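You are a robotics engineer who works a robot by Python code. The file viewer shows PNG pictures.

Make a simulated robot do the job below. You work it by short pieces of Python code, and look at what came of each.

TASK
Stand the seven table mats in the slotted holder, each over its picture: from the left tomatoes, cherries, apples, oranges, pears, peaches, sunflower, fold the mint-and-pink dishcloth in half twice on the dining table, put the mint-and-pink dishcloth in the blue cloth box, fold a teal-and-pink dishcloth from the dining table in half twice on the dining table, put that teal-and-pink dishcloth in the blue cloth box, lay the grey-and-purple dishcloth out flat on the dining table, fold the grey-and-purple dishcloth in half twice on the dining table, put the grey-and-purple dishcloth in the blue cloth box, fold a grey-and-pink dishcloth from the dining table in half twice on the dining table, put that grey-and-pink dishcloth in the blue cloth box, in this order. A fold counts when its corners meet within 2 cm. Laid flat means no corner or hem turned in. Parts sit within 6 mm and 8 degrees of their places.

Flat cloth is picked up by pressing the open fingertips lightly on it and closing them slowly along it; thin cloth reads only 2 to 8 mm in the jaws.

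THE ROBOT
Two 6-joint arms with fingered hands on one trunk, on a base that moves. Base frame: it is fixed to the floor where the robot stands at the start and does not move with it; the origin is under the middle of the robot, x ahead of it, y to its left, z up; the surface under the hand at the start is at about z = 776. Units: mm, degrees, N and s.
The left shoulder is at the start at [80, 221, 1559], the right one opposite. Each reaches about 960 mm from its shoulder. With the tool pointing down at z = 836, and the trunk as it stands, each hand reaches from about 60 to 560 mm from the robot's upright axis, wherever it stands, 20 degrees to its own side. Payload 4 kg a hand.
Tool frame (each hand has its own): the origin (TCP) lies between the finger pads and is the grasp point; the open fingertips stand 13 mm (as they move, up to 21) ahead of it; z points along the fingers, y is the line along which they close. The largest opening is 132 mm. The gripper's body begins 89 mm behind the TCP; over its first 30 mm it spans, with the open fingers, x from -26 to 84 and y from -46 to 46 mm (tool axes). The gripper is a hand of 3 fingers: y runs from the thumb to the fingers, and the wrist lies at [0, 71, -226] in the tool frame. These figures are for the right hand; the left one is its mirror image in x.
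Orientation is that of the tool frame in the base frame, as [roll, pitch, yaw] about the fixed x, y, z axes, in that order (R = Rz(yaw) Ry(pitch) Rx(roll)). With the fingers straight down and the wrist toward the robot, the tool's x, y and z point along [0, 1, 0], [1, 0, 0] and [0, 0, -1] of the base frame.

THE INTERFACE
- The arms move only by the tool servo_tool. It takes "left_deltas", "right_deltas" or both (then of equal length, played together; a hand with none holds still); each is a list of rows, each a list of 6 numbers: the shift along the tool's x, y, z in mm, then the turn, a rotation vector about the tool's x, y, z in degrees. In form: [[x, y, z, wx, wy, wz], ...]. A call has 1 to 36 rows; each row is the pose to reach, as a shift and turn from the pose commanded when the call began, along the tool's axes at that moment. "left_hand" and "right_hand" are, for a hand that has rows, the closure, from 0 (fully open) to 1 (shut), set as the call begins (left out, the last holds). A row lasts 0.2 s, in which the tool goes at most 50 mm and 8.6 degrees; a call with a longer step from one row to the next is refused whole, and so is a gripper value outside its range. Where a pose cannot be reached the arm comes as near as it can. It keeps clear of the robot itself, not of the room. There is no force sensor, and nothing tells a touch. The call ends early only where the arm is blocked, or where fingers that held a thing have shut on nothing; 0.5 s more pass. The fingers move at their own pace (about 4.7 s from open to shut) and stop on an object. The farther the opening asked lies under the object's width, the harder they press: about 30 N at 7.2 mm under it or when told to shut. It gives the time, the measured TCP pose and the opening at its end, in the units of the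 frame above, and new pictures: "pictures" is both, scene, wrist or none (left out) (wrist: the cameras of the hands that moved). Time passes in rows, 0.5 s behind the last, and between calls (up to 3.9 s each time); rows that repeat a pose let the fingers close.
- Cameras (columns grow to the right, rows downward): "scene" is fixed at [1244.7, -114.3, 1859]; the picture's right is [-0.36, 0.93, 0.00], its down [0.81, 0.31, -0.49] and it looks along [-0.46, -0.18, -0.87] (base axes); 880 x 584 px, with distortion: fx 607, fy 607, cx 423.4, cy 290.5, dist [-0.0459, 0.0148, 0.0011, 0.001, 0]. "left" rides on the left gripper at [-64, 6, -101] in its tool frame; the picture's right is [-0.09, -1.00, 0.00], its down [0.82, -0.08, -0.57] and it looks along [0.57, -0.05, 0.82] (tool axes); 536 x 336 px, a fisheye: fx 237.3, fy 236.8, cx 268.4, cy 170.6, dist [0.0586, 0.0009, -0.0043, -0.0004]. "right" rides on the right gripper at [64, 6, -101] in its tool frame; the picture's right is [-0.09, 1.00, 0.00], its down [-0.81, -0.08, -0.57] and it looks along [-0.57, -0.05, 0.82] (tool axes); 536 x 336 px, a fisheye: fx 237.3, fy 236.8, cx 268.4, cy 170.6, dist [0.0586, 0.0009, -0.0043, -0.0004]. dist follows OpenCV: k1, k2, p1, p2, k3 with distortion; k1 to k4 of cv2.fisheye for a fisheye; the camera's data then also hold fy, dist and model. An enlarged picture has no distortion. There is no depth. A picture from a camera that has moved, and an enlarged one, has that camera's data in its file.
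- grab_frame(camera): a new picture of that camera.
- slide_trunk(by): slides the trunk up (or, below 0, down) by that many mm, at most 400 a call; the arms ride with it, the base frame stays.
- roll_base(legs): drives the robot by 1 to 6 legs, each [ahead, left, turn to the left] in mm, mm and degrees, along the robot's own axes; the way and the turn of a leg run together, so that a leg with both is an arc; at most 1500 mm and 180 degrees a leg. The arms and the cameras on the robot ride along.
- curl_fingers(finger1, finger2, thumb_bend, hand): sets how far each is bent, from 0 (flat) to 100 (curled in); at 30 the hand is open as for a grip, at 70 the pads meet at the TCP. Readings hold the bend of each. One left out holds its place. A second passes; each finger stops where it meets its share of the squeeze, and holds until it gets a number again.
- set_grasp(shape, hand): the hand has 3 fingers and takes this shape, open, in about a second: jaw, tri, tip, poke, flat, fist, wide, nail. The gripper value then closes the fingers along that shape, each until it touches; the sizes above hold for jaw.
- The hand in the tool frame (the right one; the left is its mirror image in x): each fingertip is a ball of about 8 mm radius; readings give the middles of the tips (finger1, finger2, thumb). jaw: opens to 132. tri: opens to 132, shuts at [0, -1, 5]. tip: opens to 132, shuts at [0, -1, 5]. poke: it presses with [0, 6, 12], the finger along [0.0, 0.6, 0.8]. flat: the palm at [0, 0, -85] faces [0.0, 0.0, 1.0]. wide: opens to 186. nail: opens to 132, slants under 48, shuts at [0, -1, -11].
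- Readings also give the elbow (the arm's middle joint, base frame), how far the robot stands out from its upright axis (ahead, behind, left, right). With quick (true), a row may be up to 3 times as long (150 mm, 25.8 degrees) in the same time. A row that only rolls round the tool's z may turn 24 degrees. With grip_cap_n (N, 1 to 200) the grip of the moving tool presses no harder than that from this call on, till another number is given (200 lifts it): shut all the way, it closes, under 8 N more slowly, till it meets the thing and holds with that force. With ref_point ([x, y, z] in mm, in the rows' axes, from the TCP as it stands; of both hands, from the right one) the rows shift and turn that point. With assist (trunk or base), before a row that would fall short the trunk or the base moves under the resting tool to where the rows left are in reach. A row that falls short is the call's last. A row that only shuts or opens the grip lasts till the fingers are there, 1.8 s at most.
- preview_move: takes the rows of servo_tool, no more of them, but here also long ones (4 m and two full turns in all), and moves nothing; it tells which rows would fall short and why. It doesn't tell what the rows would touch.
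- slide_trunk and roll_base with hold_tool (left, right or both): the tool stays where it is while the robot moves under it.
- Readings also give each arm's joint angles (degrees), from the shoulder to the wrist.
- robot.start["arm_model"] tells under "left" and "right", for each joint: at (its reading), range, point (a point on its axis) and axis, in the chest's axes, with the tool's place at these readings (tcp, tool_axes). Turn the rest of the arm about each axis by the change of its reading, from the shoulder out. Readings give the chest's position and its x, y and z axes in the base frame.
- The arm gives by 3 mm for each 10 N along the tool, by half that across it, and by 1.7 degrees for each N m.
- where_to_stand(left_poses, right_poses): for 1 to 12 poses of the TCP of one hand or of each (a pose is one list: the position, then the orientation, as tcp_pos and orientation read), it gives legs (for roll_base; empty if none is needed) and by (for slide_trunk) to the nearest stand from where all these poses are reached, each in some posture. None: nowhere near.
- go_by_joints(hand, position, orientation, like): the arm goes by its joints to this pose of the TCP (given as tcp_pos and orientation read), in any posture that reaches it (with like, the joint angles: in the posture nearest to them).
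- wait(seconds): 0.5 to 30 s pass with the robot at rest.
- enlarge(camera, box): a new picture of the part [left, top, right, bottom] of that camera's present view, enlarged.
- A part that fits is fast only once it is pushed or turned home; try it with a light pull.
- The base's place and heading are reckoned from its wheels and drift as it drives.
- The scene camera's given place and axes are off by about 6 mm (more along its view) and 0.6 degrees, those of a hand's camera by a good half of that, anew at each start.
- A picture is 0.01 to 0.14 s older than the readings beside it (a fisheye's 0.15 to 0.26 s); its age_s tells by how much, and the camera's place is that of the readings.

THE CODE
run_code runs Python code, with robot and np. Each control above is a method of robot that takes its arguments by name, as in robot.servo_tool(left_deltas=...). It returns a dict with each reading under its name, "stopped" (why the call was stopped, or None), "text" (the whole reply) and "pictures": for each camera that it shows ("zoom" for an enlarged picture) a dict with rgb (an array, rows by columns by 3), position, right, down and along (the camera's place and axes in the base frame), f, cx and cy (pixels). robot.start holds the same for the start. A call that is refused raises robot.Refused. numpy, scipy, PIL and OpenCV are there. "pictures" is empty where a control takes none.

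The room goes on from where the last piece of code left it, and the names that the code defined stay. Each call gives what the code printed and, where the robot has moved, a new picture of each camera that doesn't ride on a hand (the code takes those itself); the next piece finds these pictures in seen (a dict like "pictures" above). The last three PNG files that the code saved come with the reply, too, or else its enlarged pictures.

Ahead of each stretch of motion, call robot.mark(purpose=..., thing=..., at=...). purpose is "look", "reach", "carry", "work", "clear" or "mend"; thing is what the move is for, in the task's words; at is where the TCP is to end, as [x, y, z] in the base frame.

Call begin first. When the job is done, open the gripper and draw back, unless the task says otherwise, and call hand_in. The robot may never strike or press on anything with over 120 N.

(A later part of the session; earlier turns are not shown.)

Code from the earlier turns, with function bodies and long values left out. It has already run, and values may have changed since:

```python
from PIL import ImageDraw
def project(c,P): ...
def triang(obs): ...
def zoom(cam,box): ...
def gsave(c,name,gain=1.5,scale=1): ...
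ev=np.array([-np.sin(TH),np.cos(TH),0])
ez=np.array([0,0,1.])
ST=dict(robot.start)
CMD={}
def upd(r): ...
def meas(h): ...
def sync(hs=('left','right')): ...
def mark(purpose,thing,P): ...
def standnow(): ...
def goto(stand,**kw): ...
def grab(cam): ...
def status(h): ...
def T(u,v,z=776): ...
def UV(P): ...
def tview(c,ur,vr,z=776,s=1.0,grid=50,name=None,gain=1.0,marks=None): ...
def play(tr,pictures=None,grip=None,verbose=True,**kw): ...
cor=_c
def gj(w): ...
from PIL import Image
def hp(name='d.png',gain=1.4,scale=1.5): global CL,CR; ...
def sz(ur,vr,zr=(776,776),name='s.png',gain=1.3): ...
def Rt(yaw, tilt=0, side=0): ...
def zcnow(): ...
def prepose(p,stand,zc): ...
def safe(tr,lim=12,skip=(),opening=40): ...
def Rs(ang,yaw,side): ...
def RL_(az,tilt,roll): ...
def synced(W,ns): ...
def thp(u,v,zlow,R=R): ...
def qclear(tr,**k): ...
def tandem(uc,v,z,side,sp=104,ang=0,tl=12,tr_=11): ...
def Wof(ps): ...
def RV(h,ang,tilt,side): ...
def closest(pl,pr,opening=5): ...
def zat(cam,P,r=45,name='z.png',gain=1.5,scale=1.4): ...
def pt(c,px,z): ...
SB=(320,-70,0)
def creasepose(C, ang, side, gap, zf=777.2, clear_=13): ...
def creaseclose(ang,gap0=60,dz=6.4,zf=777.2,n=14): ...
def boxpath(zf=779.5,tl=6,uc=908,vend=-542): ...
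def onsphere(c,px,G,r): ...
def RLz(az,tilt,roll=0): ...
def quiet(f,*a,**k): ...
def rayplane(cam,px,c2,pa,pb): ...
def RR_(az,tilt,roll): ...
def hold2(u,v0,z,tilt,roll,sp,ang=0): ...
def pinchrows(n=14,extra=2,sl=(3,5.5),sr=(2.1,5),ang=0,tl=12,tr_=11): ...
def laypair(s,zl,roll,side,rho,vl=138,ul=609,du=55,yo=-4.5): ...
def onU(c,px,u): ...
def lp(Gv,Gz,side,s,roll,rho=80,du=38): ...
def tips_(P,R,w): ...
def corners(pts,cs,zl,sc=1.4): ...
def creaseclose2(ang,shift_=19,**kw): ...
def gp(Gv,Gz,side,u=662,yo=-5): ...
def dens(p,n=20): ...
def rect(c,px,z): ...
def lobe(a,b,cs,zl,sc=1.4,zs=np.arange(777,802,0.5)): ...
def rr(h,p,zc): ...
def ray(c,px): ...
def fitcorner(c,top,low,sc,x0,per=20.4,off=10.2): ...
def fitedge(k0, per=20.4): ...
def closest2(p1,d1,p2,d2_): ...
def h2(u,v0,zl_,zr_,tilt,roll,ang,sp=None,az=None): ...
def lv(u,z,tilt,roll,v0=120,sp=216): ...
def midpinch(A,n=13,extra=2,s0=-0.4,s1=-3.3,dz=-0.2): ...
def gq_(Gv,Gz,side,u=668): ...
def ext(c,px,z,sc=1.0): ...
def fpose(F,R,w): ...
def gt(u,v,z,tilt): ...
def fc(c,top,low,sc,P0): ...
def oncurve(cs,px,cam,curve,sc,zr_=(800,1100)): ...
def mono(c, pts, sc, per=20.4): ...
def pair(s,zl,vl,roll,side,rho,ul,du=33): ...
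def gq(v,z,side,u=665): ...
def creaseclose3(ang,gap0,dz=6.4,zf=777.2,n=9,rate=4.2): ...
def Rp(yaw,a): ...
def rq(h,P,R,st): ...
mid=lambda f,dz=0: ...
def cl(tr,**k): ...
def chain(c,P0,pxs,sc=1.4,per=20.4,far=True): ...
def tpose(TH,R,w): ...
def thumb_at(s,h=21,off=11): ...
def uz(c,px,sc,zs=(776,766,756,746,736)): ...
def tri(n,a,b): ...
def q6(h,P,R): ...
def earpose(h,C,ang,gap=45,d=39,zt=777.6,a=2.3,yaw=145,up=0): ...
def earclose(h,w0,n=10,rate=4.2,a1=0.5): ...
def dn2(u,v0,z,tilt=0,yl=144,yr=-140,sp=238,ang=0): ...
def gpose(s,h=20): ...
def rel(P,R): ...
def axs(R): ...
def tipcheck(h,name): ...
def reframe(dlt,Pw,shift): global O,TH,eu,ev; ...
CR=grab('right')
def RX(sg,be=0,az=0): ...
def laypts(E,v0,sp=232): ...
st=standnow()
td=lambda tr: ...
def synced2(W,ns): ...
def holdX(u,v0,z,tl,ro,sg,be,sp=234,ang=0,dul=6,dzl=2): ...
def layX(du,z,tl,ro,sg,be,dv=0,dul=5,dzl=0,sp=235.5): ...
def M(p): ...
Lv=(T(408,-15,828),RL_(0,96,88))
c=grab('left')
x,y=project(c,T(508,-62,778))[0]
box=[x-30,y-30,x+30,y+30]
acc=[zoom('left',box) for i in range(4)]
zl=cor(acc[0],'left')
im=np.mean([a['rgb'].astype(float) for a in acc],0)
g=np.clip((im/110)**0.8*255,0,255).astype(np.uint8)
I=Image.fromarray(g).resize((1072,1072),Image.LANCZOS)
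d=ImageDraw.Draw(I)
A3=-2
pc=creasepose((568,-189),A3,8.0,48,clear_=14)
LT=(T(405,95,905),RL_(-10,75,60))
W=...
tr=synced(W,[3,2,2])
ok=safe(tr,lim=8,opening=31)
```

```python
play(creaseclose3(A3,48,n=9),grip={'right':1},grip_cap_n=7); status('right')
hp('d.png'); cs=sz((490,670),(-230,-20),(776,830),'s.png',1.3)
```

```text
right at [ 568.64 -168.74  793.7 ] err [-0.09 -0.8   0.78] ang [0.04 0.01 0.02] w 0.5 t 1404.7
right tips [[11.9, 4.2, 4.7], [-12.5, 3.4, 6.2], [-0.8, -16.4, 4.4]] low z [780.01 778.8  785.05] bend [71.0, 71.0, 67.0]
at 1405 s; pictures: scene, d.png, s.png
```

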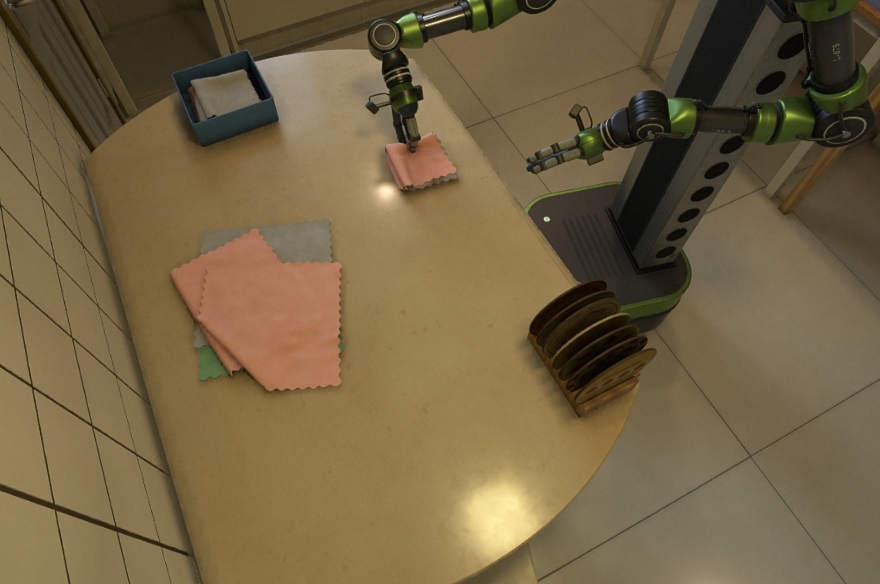

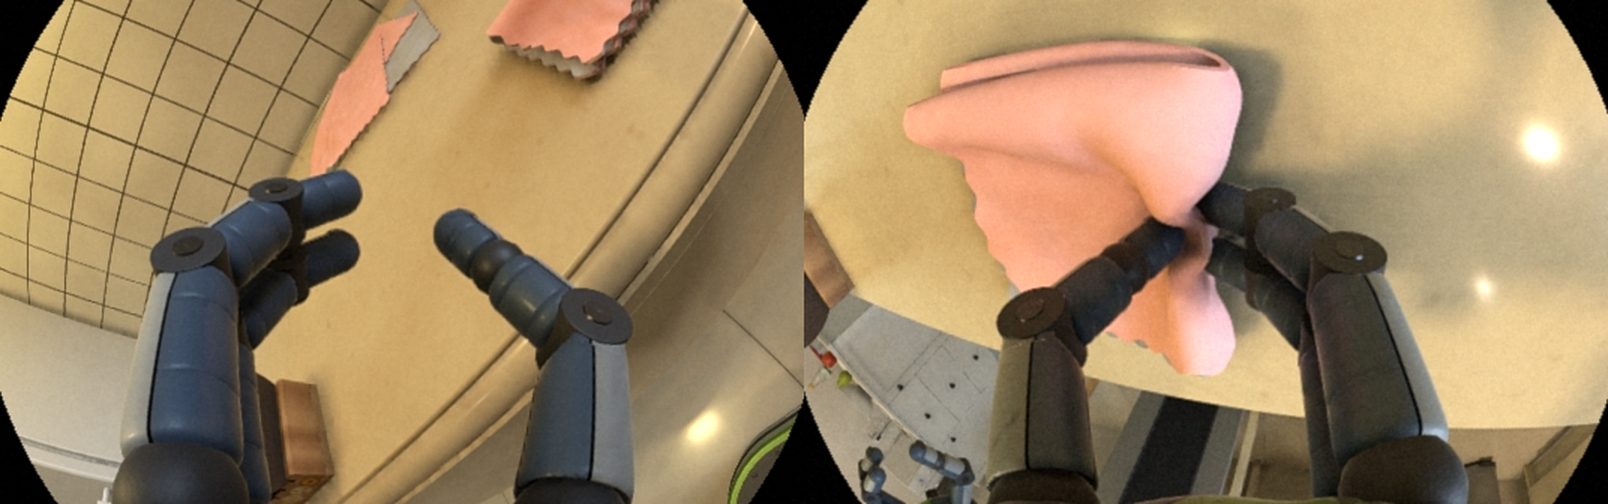

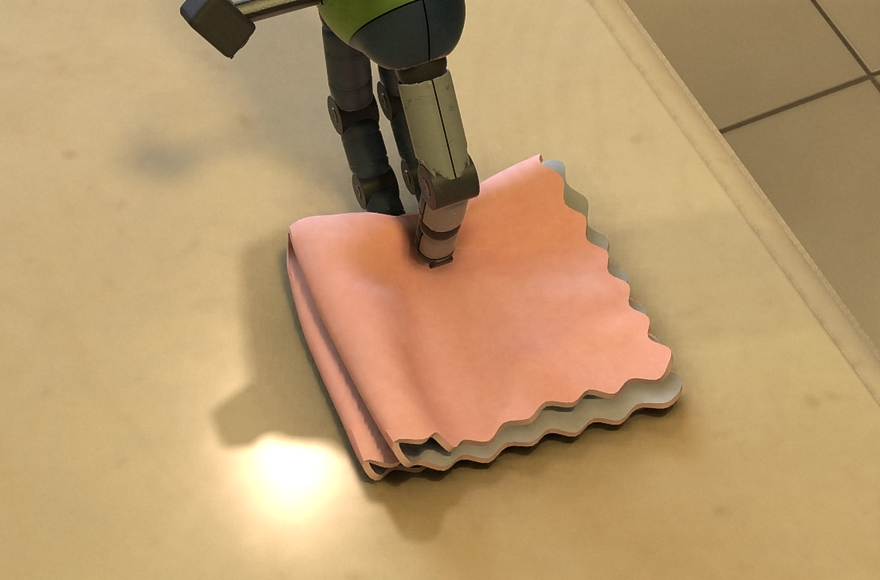

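```python
P0,R0=CMD['right']; pp=prepose(boxpath()[0],SB,zcnow()); pp=(pp[0]+18*ez,pp[1]); print(UV(pp[0]))
W={'right':[(P0+ez*20+ev*2,R0),(T(568,-155,870),Rs(-3,-90,8)),(T(560,-175,940),Rt(-92,8,8))]}
tr=synced(W,[3,3,3]); print(safe(tr,lim=0))
mark('carry','grey-and-pink dishcloth',T(905,-553,845))
play(tr,grip={'right':1},grip_cap_n=12); status('right')
hp('d.png'); cs=sz((470,670),(-260,-80),(776,950),'s.png',1.3)
```

```text
[ 500.6 -336.   943. ]
clear: {'col left': 57, 'table right': 24}
True
right at [ 558.82 -175.82  939.7 ] err [-1.18 -0.82 -0.3 ] ang [ 0.22 -0.01  0.02] w 0.0 t 1407.0
right tips [[12.4, 3.5, 5.9], [-11.7, 3.1, 6.2], [0.0, -14.1, 3.6]] low z [927.07 923.6  929.24] bend [71.0, 71.0, 67.0]
at 1408 s; pictures: scene, d.png, s.png
```

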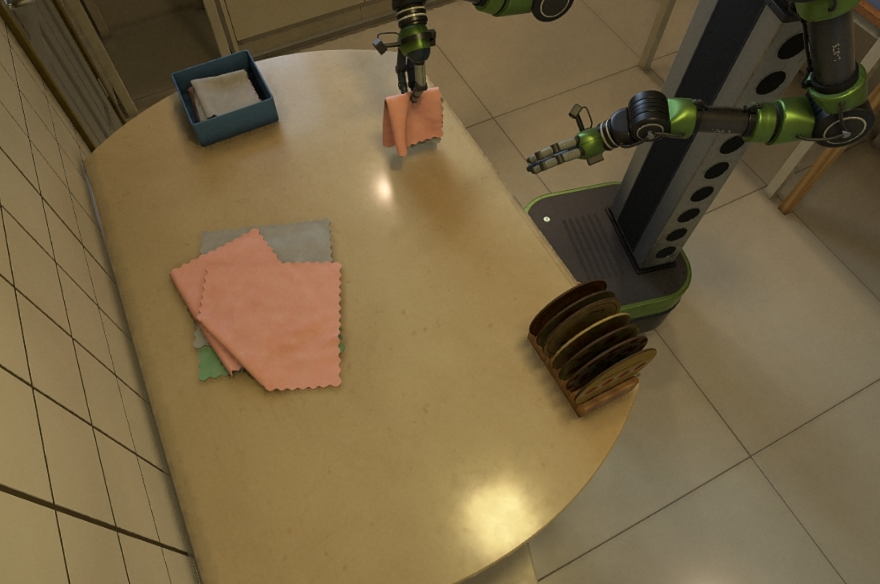

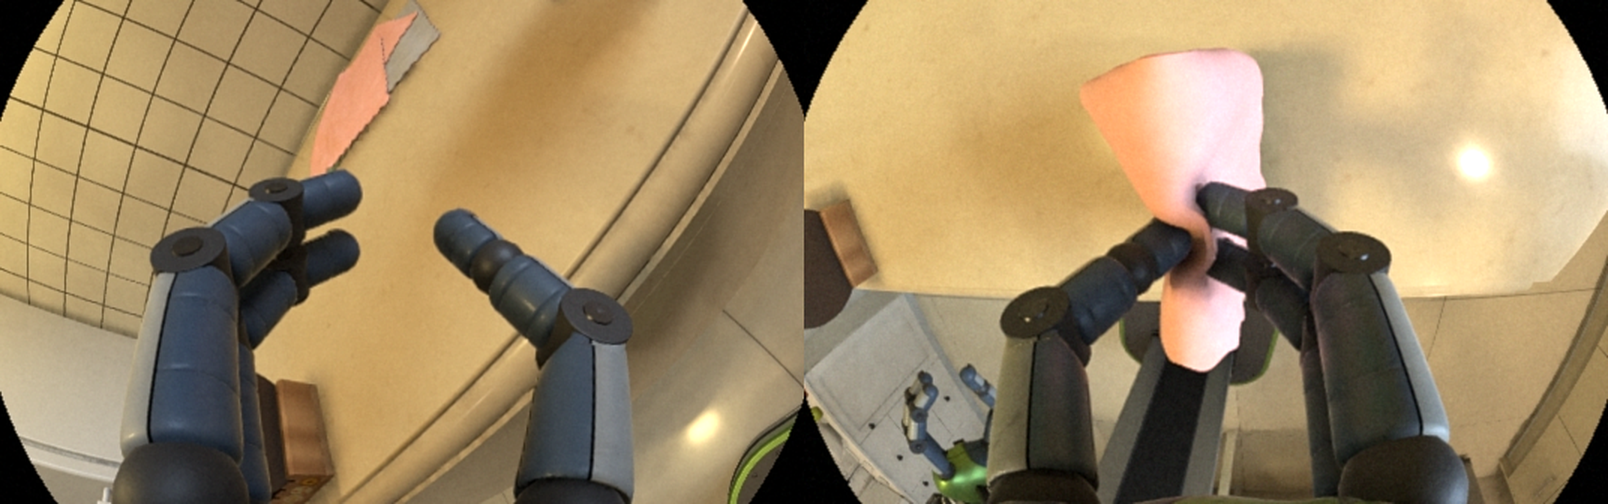

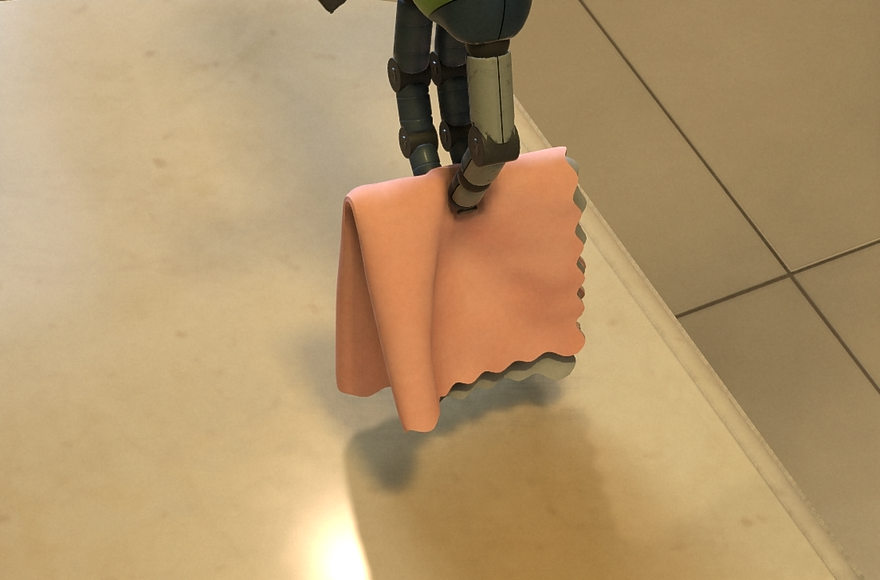

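```python
r=goto(SB); st=standnow(); zc=zcnow(); status('right'); print(UV(meas('right')[0]),UV(meas('left')[0]))
tr=synced({'right':[(T(906,-305,945),boxpath()[0][1])]},[6]); ok=safe(tr); print(ok)
if ok: play(tr)
```

```text
stand [322.35 -70.45  -0.72] stopped None t 1411.3
right tips [[12.4, 3.5, 5.9], [-11.7, 3.1, 6.2], [0.0, -14.1, 3.6]] low z [928.63 925.08 930.64] bend [71.0, 71.0, 67.0]
[ 932.6  -146.07  941.2 ] [725.1   85.88 905.8 ]
clear: {'col left': 57}
True
right at [ 907.7  -306.08  943.7 ] err [ 1.7  -1.08 -1.3 ] ang [ 0.08 -0.14 -0.25] w 0.0 t 1413.3
at 1413 s; pictures: scene
```

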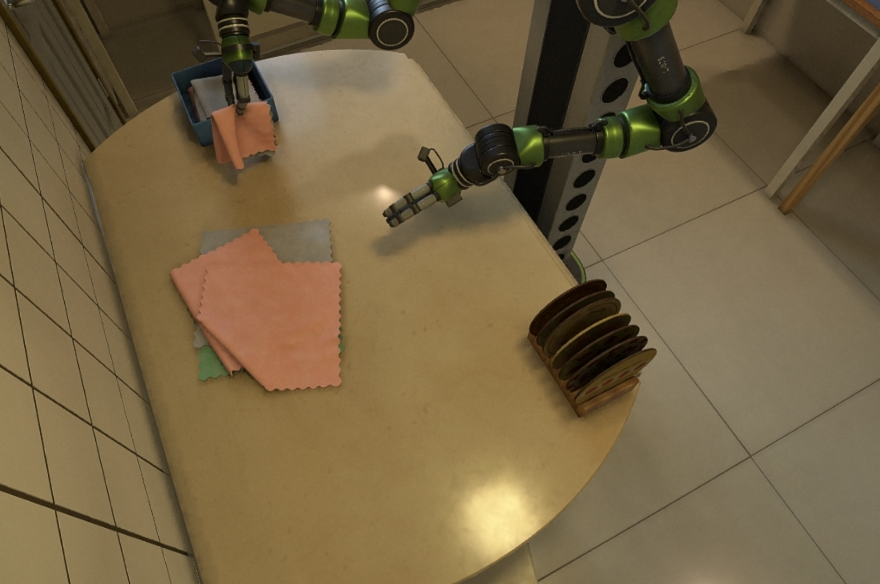

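```python
hp('d.png')
cs=sz((790,1030),(-610,-250),(776,960),'s.png')
tview(CR,(780,1040),(-620,-280),z=848,s=2.5,grid=50,name='t.png',gain=1.5);
```

```text
at 1414 s; pictures: d.png, s.png, t.png
```

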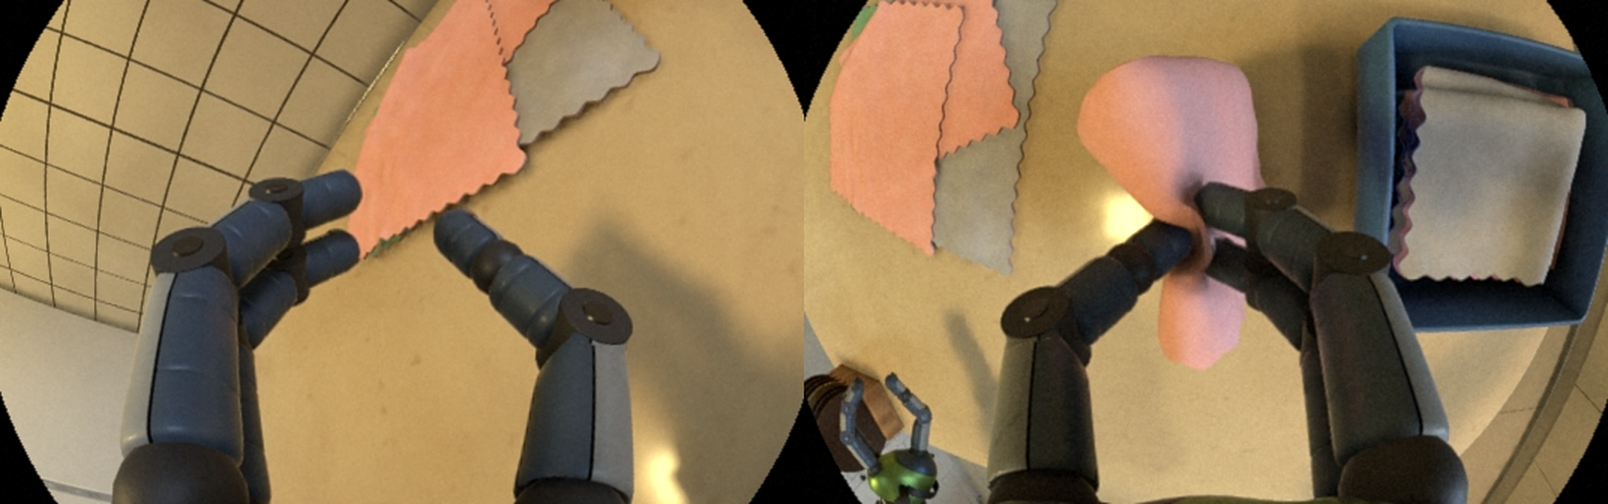

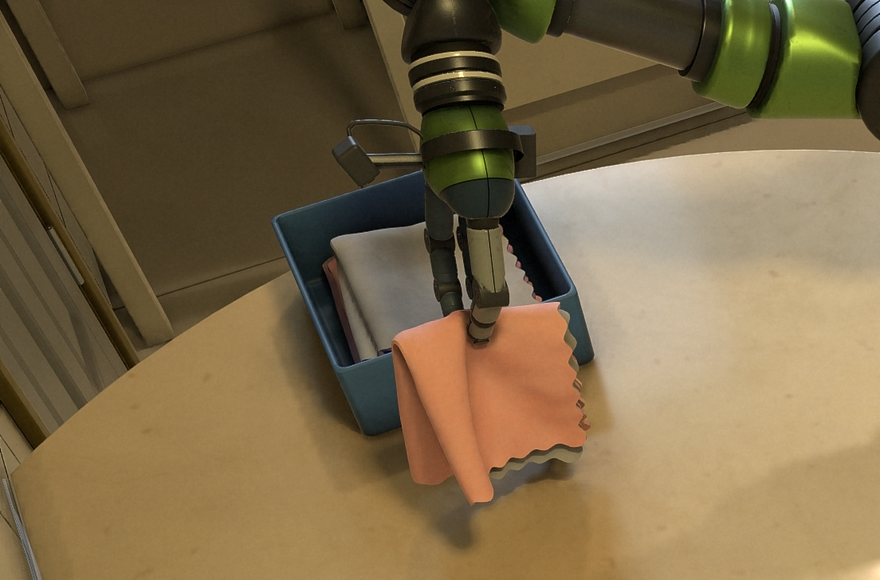

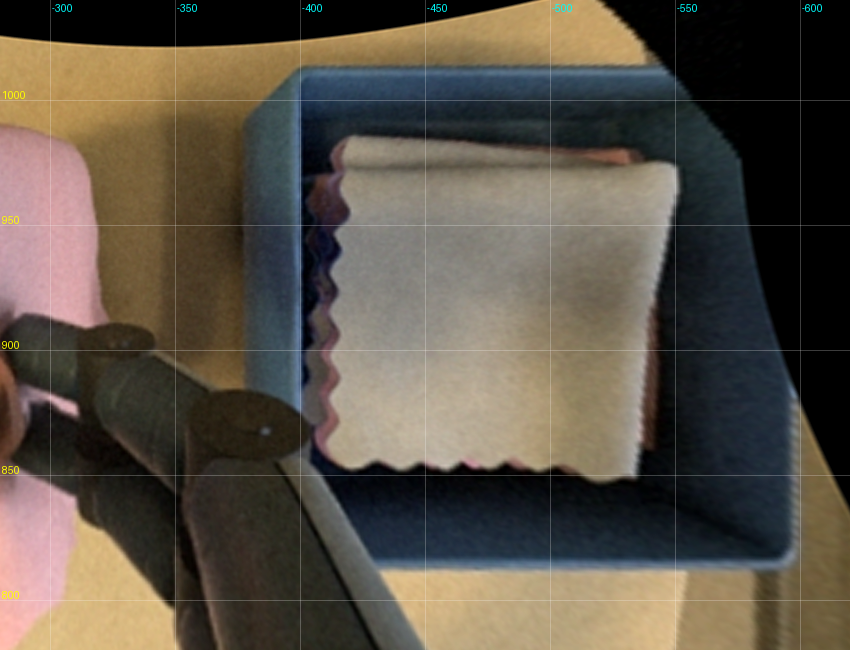

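```python
for a,b in [(((1583-804)/1.5,110/1.5),(332,240))]:
    P,res=triang([(CR,np.array(a)),(cs,np.array(b,float))]); print(UV(P),res)
bp=boxpath(zf=817,uc=910,vend=-548)
bp[1]=(T(909,-404,928),bp[1][1]); bp[2]=(T(909,-460,894),bp[2][1]); bp[3]=(T(910,-500,864),bp[3][1])
tr=synced({'right':bp[1:]},[4,4,4,5]); print(safe(tr,lim=-30),{k:round(v) for k,v in cl(tr).items() if v<60},UV(bp[-1][0]))
```

```text
[ 975.54 -550.98  846.69] [np.float64(0.9613539143443017), np.float64(0.9613539143440961)]
clear: {'col left': 57, 'box right': -11}
True {'col left': 57, 'box right': -11} [ 910. -548.  845.]
at 1414 s; pictures: none, as the robot has not moved
```

```python
bp=boxpath(zf=822,uc=898,vend=-556)
bp[1]=(T(903,-404,930),bp[1][1]); bp[2]=(T(900,-462,898),bp[2][1]); bp[3]=(T(898,-506,869),bp[3][1])
tr=synced({'right':bp[1:]},[4,4,4,5]); ok=safe(tr,lim=-30); print(ok,UV(bp[-1][0]))
mark('carry','grey-and-pink dishcloth',bp[-1][0])
if ok: play(tr); status('right')
```

```text
clear: {'col left': 57, 'box right': -6}
True [ 898. -556.  850.]
right at [ 899.83 -556.91  848.3 ] err [ 1.83 -0.91 -1.7 ] ang [-0.21 -0.12  0.1 ] w 0.0 t 1418.6
right tips [[12.4, 3.5, 5.9], [-11.8, 4.6, 6.0], [0.0, -14.1, 3.6]] low z [836.42 834.02 833.29] bend [71.0, 71.0, 67.0]
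at 1419 s; pictures: scene
```

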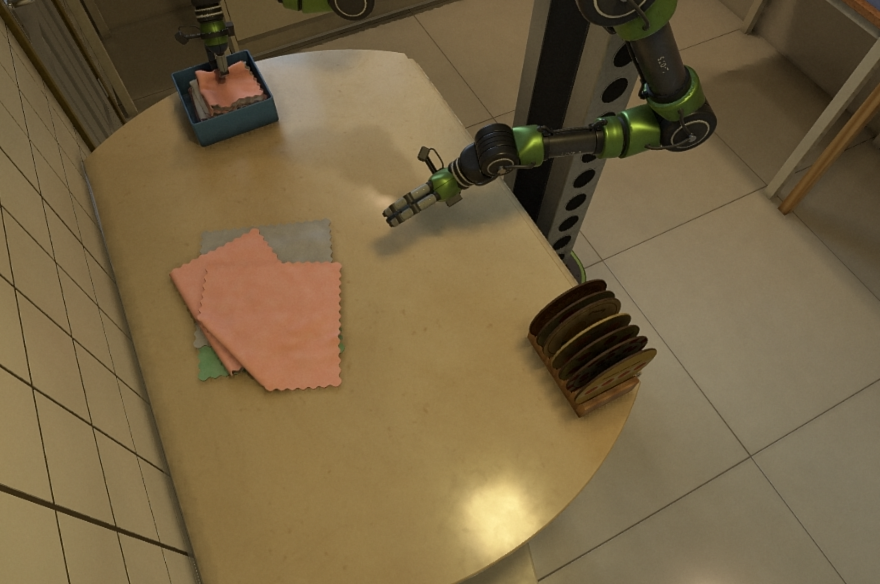

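```python
hp('d.png')
cs=sz((790,1030),(-610,-380),(776,880),'s.png');
```

```text
at 1419 s; pictures: d.png, s.png
```

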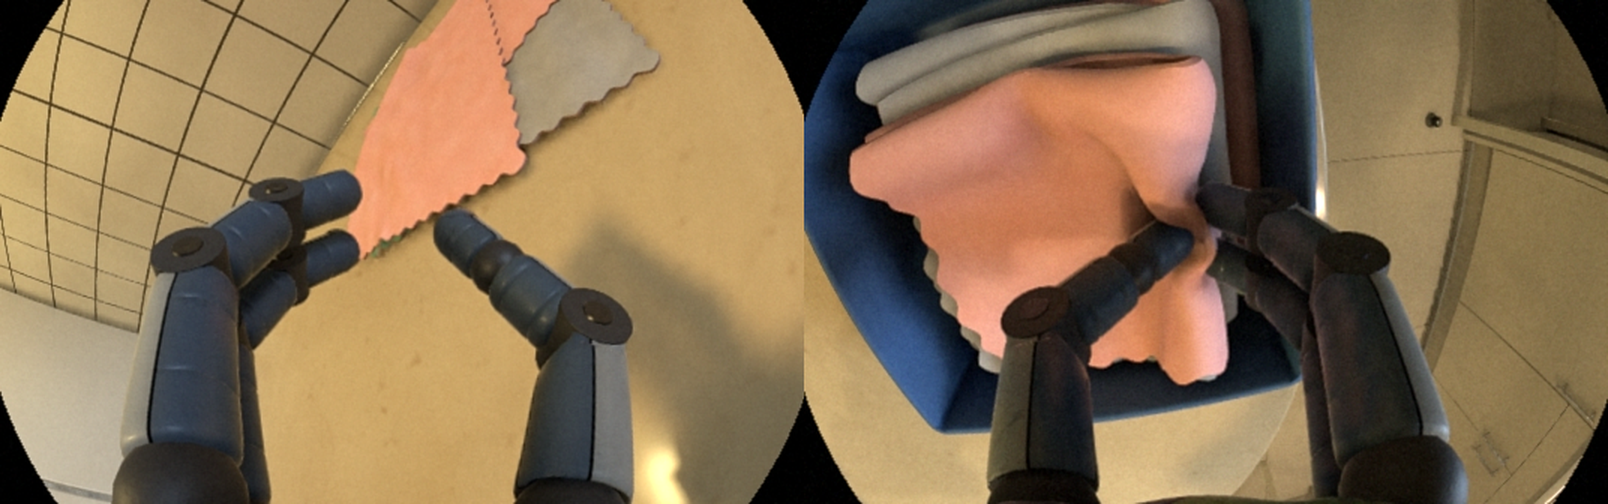

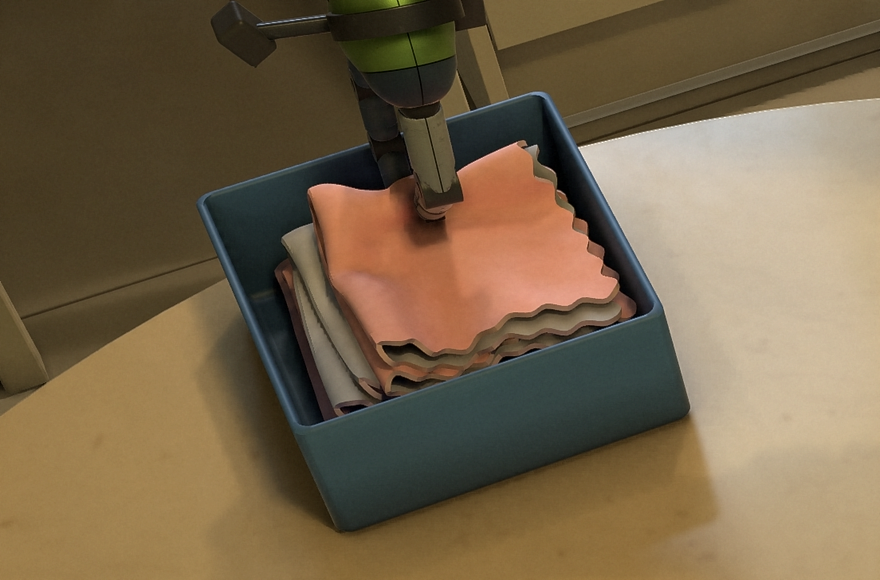

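```python
P0,R0=CMD['right']
W={'right':[(P0+ev*5+ez*4,R0),(P0+ev*8+ez*9,R0),(P0+ev*11+ez*22,R0),(T(892,-520,905),Rt(-90,12,-8)),(T(878,-470,945),Rt(-90,20,-6))]}
tr=synced(W,[2,3,2,2,2]); print({k:round(v) for k,v in cl(tr).items() if v<60})
mark('clear','grey-and-pink dishcloth',W['right'][-1][0])
play(tr,grip={'right':gj(28)}); status('right')
```

```text
{'col left': 57, 'box right': -6}
right at [ 879.22 -470.03  944.1 ] err [ 1.22 -0.03 -0.9 ] ang [-0.11 -0.33  0.27] w 28.1 t 1421.3
right tips [[11.6, 22.0, 4.6], [-11.9, 21.9, 6.2], [0.5, -23.9, 3.5]] low z [937.87 928.44 929.64] bend [61.0, 61.0, 62.0]
at 1421 s; pictures: scene
```

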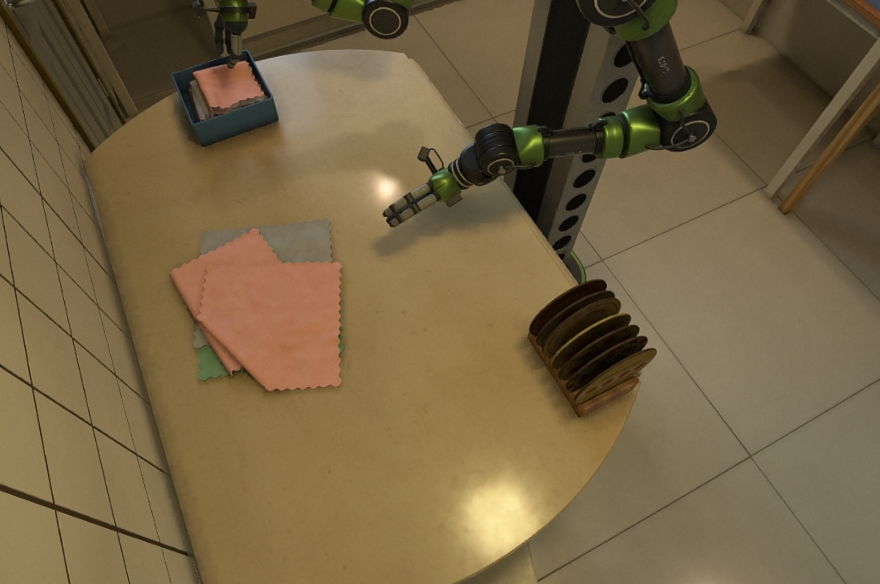

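```python
hp('d.png')
cs=sz((790,1030),(-610,-380),(776,880),'s.png')
z=zoom('right',[150,10,420,280]); gsave(z,'a.png',1.4,1.6); zr=cor(z,'right')
```

```text
at 1421 s; pictures: d.png, s.png, a.png
```

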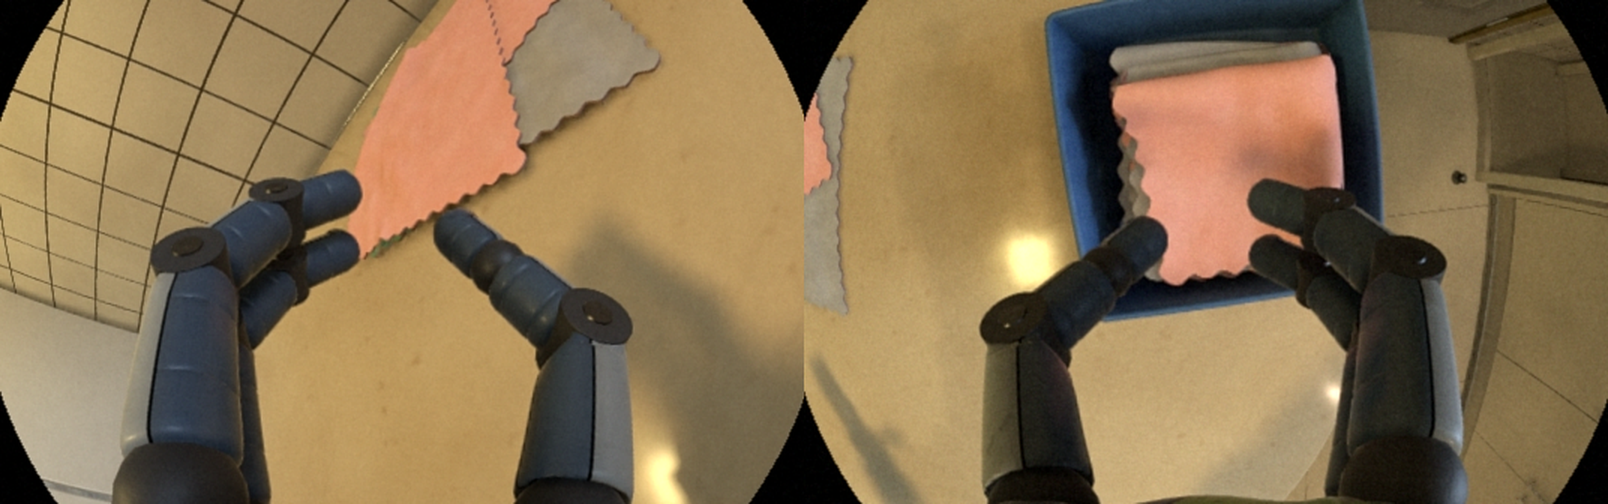

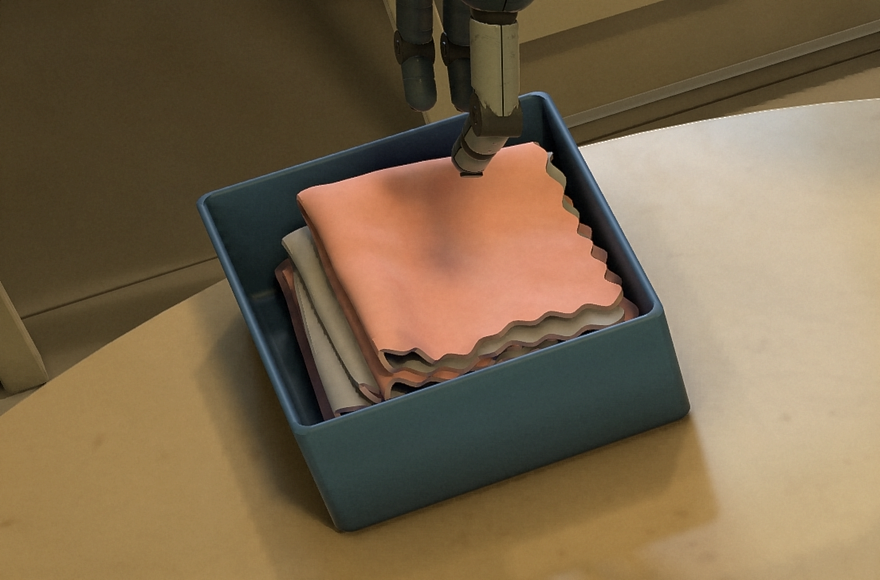

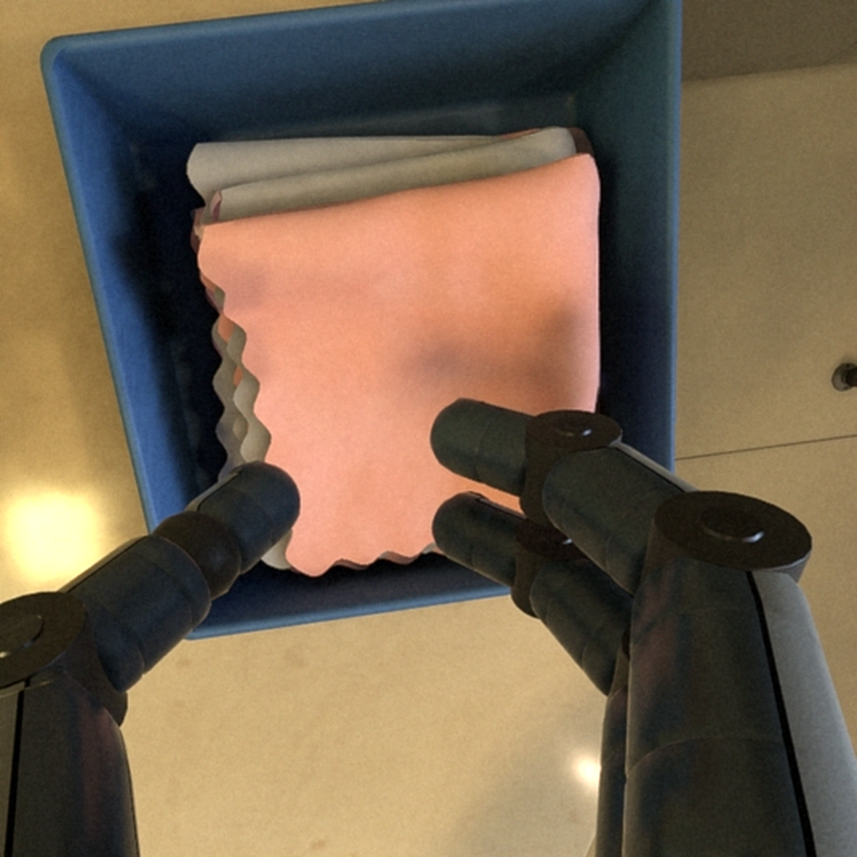

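```python
P,res=triang([(zr,np.array((590,156))/1.6),(cs,np.array((299,194.)))]); print('far right',UV(P),res)
P,res=triang([(zr,np.array((205,226))/1.6),(cs,np.array((381,351.)))]); print('far left',UV(P),res)
P,res=triang([(zr,np.array((312,576))/1.6),(cs,np.array((620,290.)))]); print('L1 near crest',UV(P),res)
c2=sz((815,870),(-470,-410),(815,845),'s.png',2.0)
z=zoom('right',[205,145,285,225]); gsave(z,'a.png',2.2,1.4); zr2=cor(z,'right'); print(UV(zr2['position']))
```

```text
far right [ 962.11 -556.4   862.76] [np.float64(1.8891605932663653), np.float64(1.889160593266456)]
far left [ 956.84 -432.1   854.61] [np.float64(1.1364956771449224), np.float64(1.1364956771445092)]
L1 near crest [ 826.55 -446.73  833.15] [np.float64(1.6779941868925128), np.float64(1.6779941868925836)]
[ 905.26 -463.69 1064.32]
at 1421 s; pictures: s.png, a.png
```

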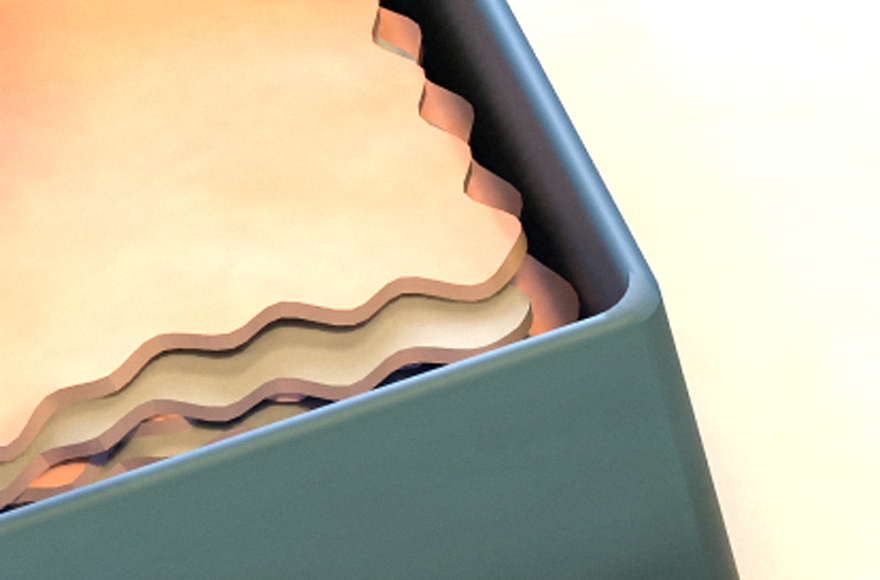

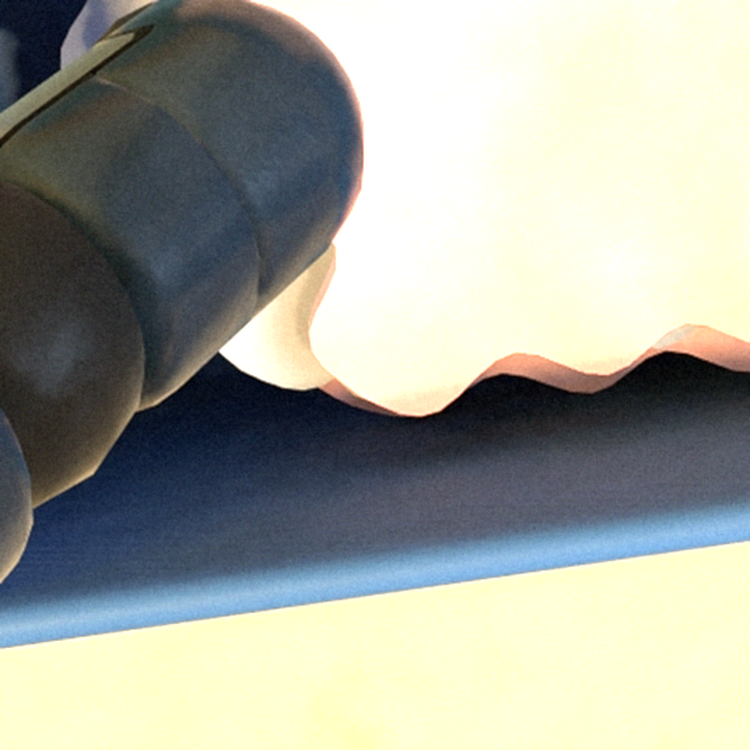

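```python
Q={}
for n,a,b in [('L1',(425,413),(523,228)),('L2',(305,388),(529,298)),('L3',(385,412),(577,298)),('L3 2nd',(590,391),(521,200)),('L1 2nd',(600,374),(470,148))]:
    P,res=triang([(zr2,np.array(a)/1.4),(c2,np.array(b,float))]); Q[n]=UV(P); print(n,UV(P).round(1),np.round(res,1))
for a,b in [('L1','L2'),('L1','L3'),('L2','L3')]: print(a,b,np.linalg.norm(Q[a]-Q[b]).round(1))
c3=sz((930,1000),(-470,-400),(820,860),'s.png',1.6)
```

```text
L1 [ 825.5 -448.6  831.5] [1.2 1.2]
L2 [ 829.6 -435.4  829.2] [1.1 1.1]
L3 [ 821.5 -443.2  819.3] [0.6 0.6]
L3 2nd [ 821.8 -467.7  820.7] [1.3 1.3]
L1 2nd [ 827.5 -468.9  832.5] [1.1 1.1]
L1 L2 14.0
L1 L3 14.0
L2 L3 15.0
at 1421 s; pictures: s.png
```

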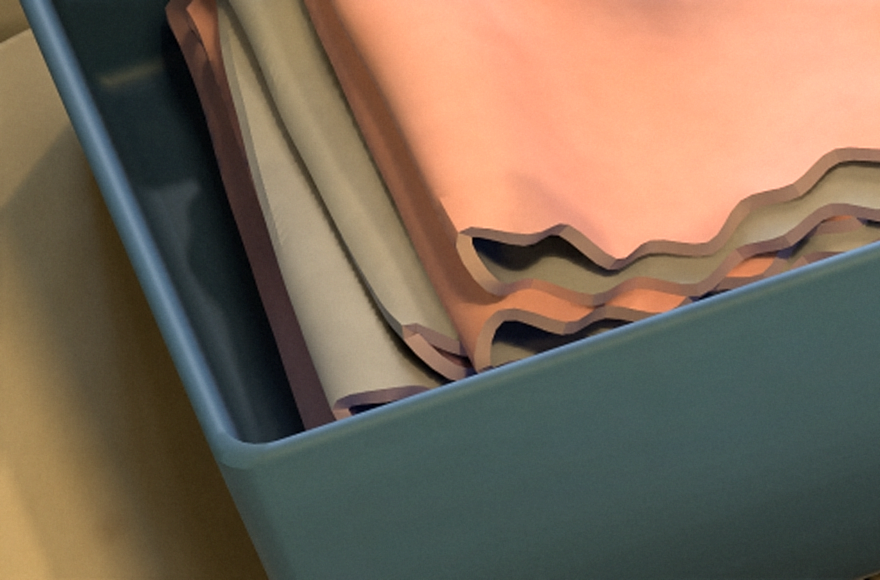

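```python
W={'right':[(T(800,-420,1000),Rt(-90,28,-4))],'left':[(T(715,100,965),RL_(2,75,55))]}
tr=synced(W,[12]); ok=safe(tr,lim=15,opening=132); print(ok)
if ok:
    mark('clear','blue cloth box',T(500,-420,1000))
    play(tr,grip={'right':0,'left':0})
    r=upd(robot.roll_base(legs=[[-300,0,0]])); sync(); print(r['stopped'],standnow(),ST['left_gripper_width'],ST['right_gripper_width'])
```

```text
unreachable right [ 870.2 -465.   950.5]
clear: {'col left': 46}
False
at 1421 s; pictures: none, as the robot has not moved
```

```python
sz((420,620),(360,590),(776,965),'a.png',1.8)
sz((790,1030),(-610,-380),(776,880),'b.png',1.4)
now=grab('scene')['rgb']; st0=robot.start['pictures']['scene']['rgb']
Image.fromarray(np.concatenate([st0,now],1)).save('c.png')
```

```text
at 1421 s; pictures: a.png, b.png, c.png
```

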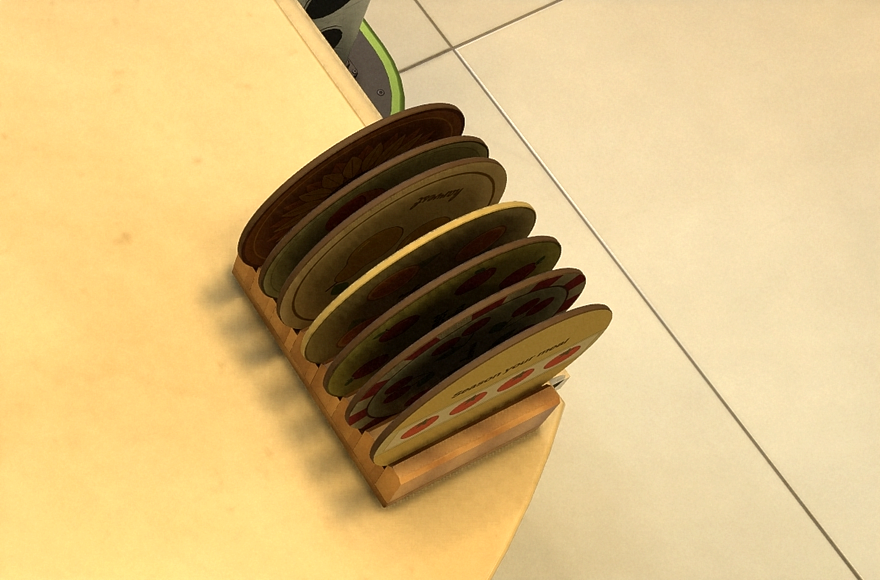

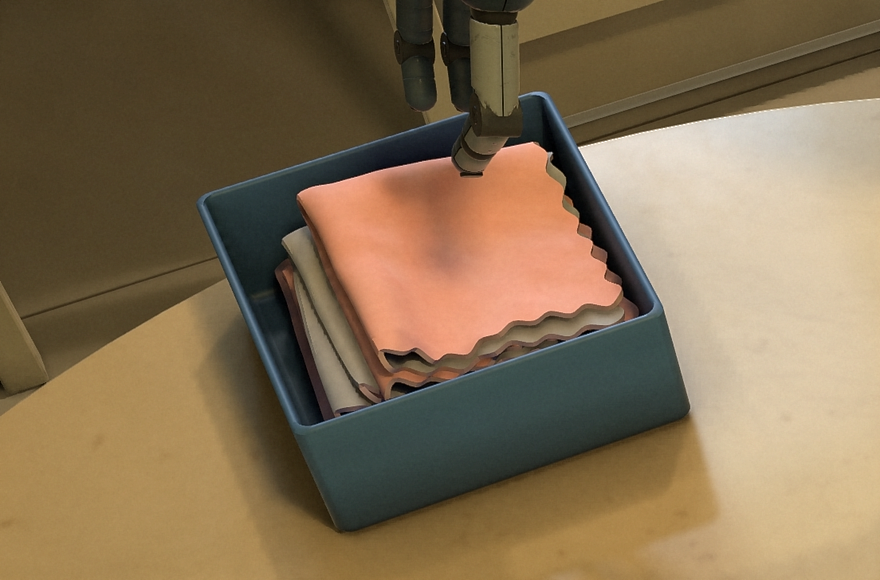

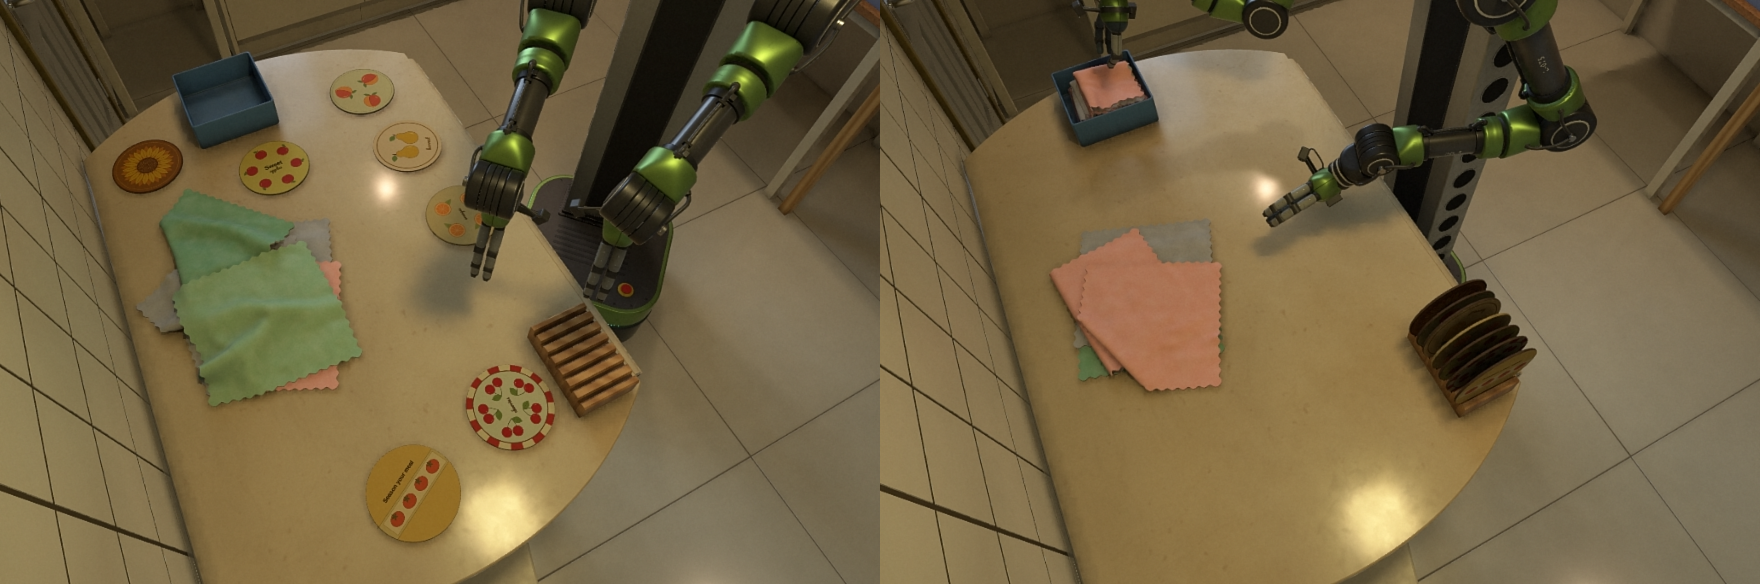

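```python
print(q6('right',UV(CMD['right'][0]),CMD['right'][1]))
for tgt in [(T(850,-440,975),Rt(-90,45,0)),(T(840,-430,965),Rt(-90,55,0))]:
    W={'right':[tgt],'left':[(T(720,100,955),RL_(2,75,55))]}
    tr=synced(W,[12]); ok=safe(tr,lim=15,opening=132); print(ok,[q6('right',UV(p[0]),p[1])[0] for p in tr['right']])
    if ok: break
if ok:
    mark('clear','blue cloth box',T(550,-440,975))
    play(tr,grip={'right':0,'left':0})
    r=upd(robot.roll_base(legs=[[-300,0,0]])); sync(); print(r['stopped'],standnow(),ST['left_gripper_width'],ST['right_gripper_width'])
```

```text
[-114, 75]
clear: {'col left': 46}
True [-114, -113, -112, -111, -110, -109, -108, -106, -105, -104, -103, -103]
right at [ 851.41 -440.31  974.4 ] err [ 1.41 -0.31 -0.6 ] ang [-0.06 -0.2   0.16] w 131.5 t 1424.2
left at [721.73  99.35 954.5 ] err [ 1.73 -0.65 -0.5 ] ang [0.18 0.11 0.32] w 132.0 t 1424.2
None [ 27.85 -70.96  -1.02] 132.0 131.5
at 1427 s; pictures: scene
```

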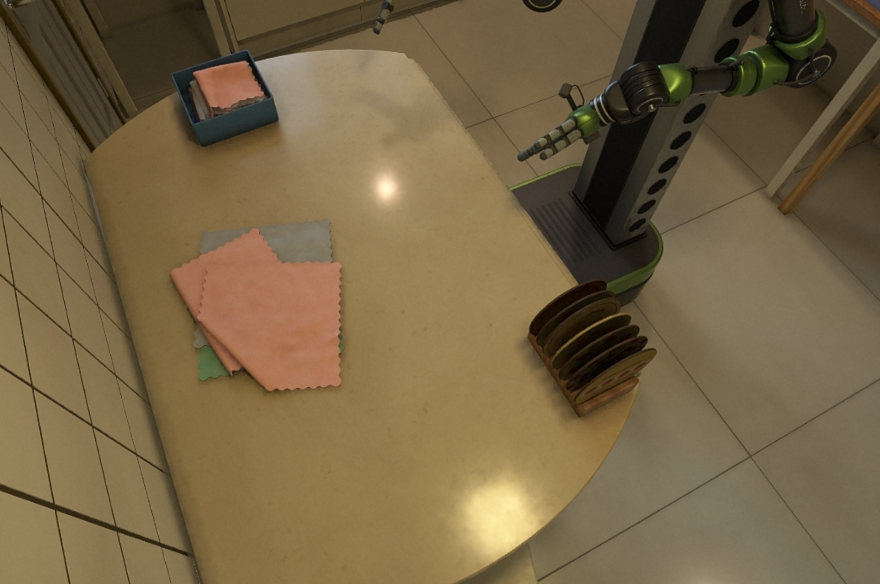

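```python
sz((420,620),(360,590),(776,965),'a.png',1.8)
sz((790,1030),(-610,-380),(776,880),'b.png',1.4);
```

```text
at 1427 s; pictures: a.png, b.png
```

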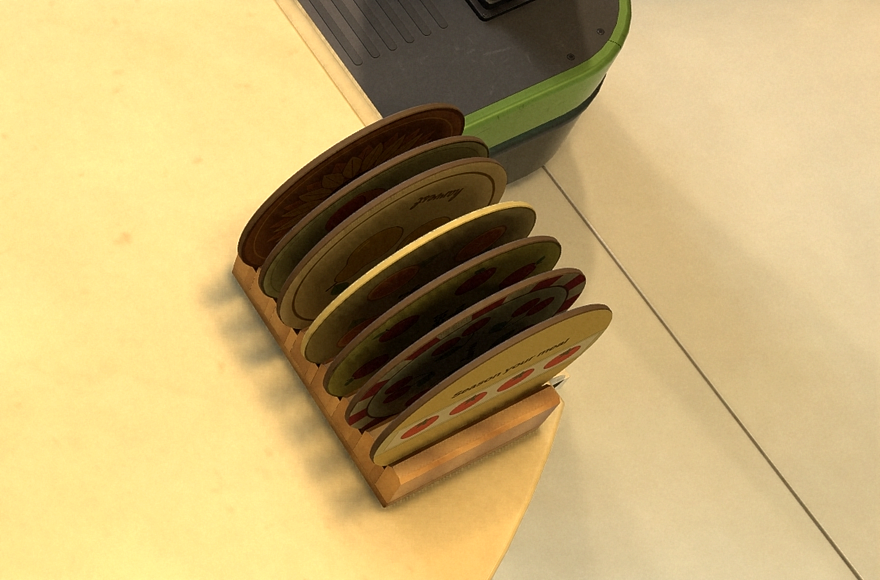

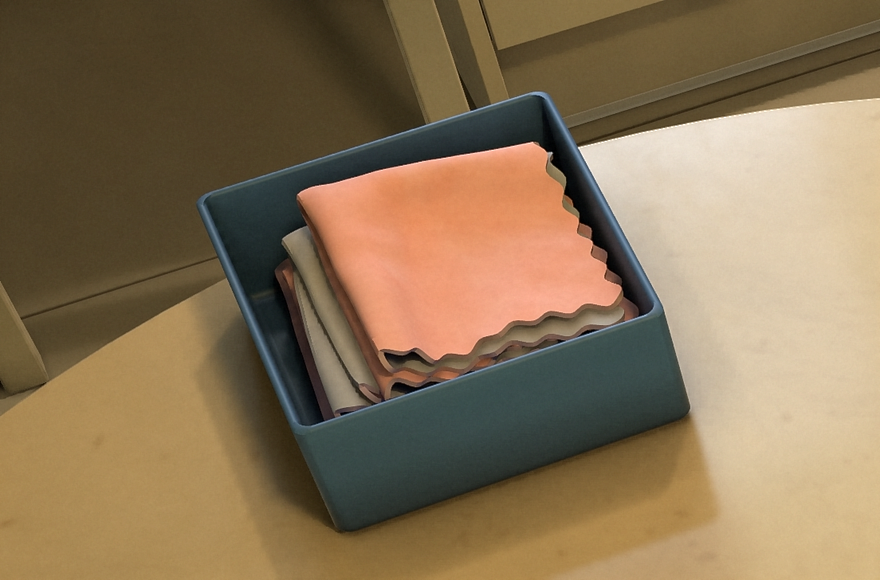

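Request:
hand_in()

```text
Handed in.
```

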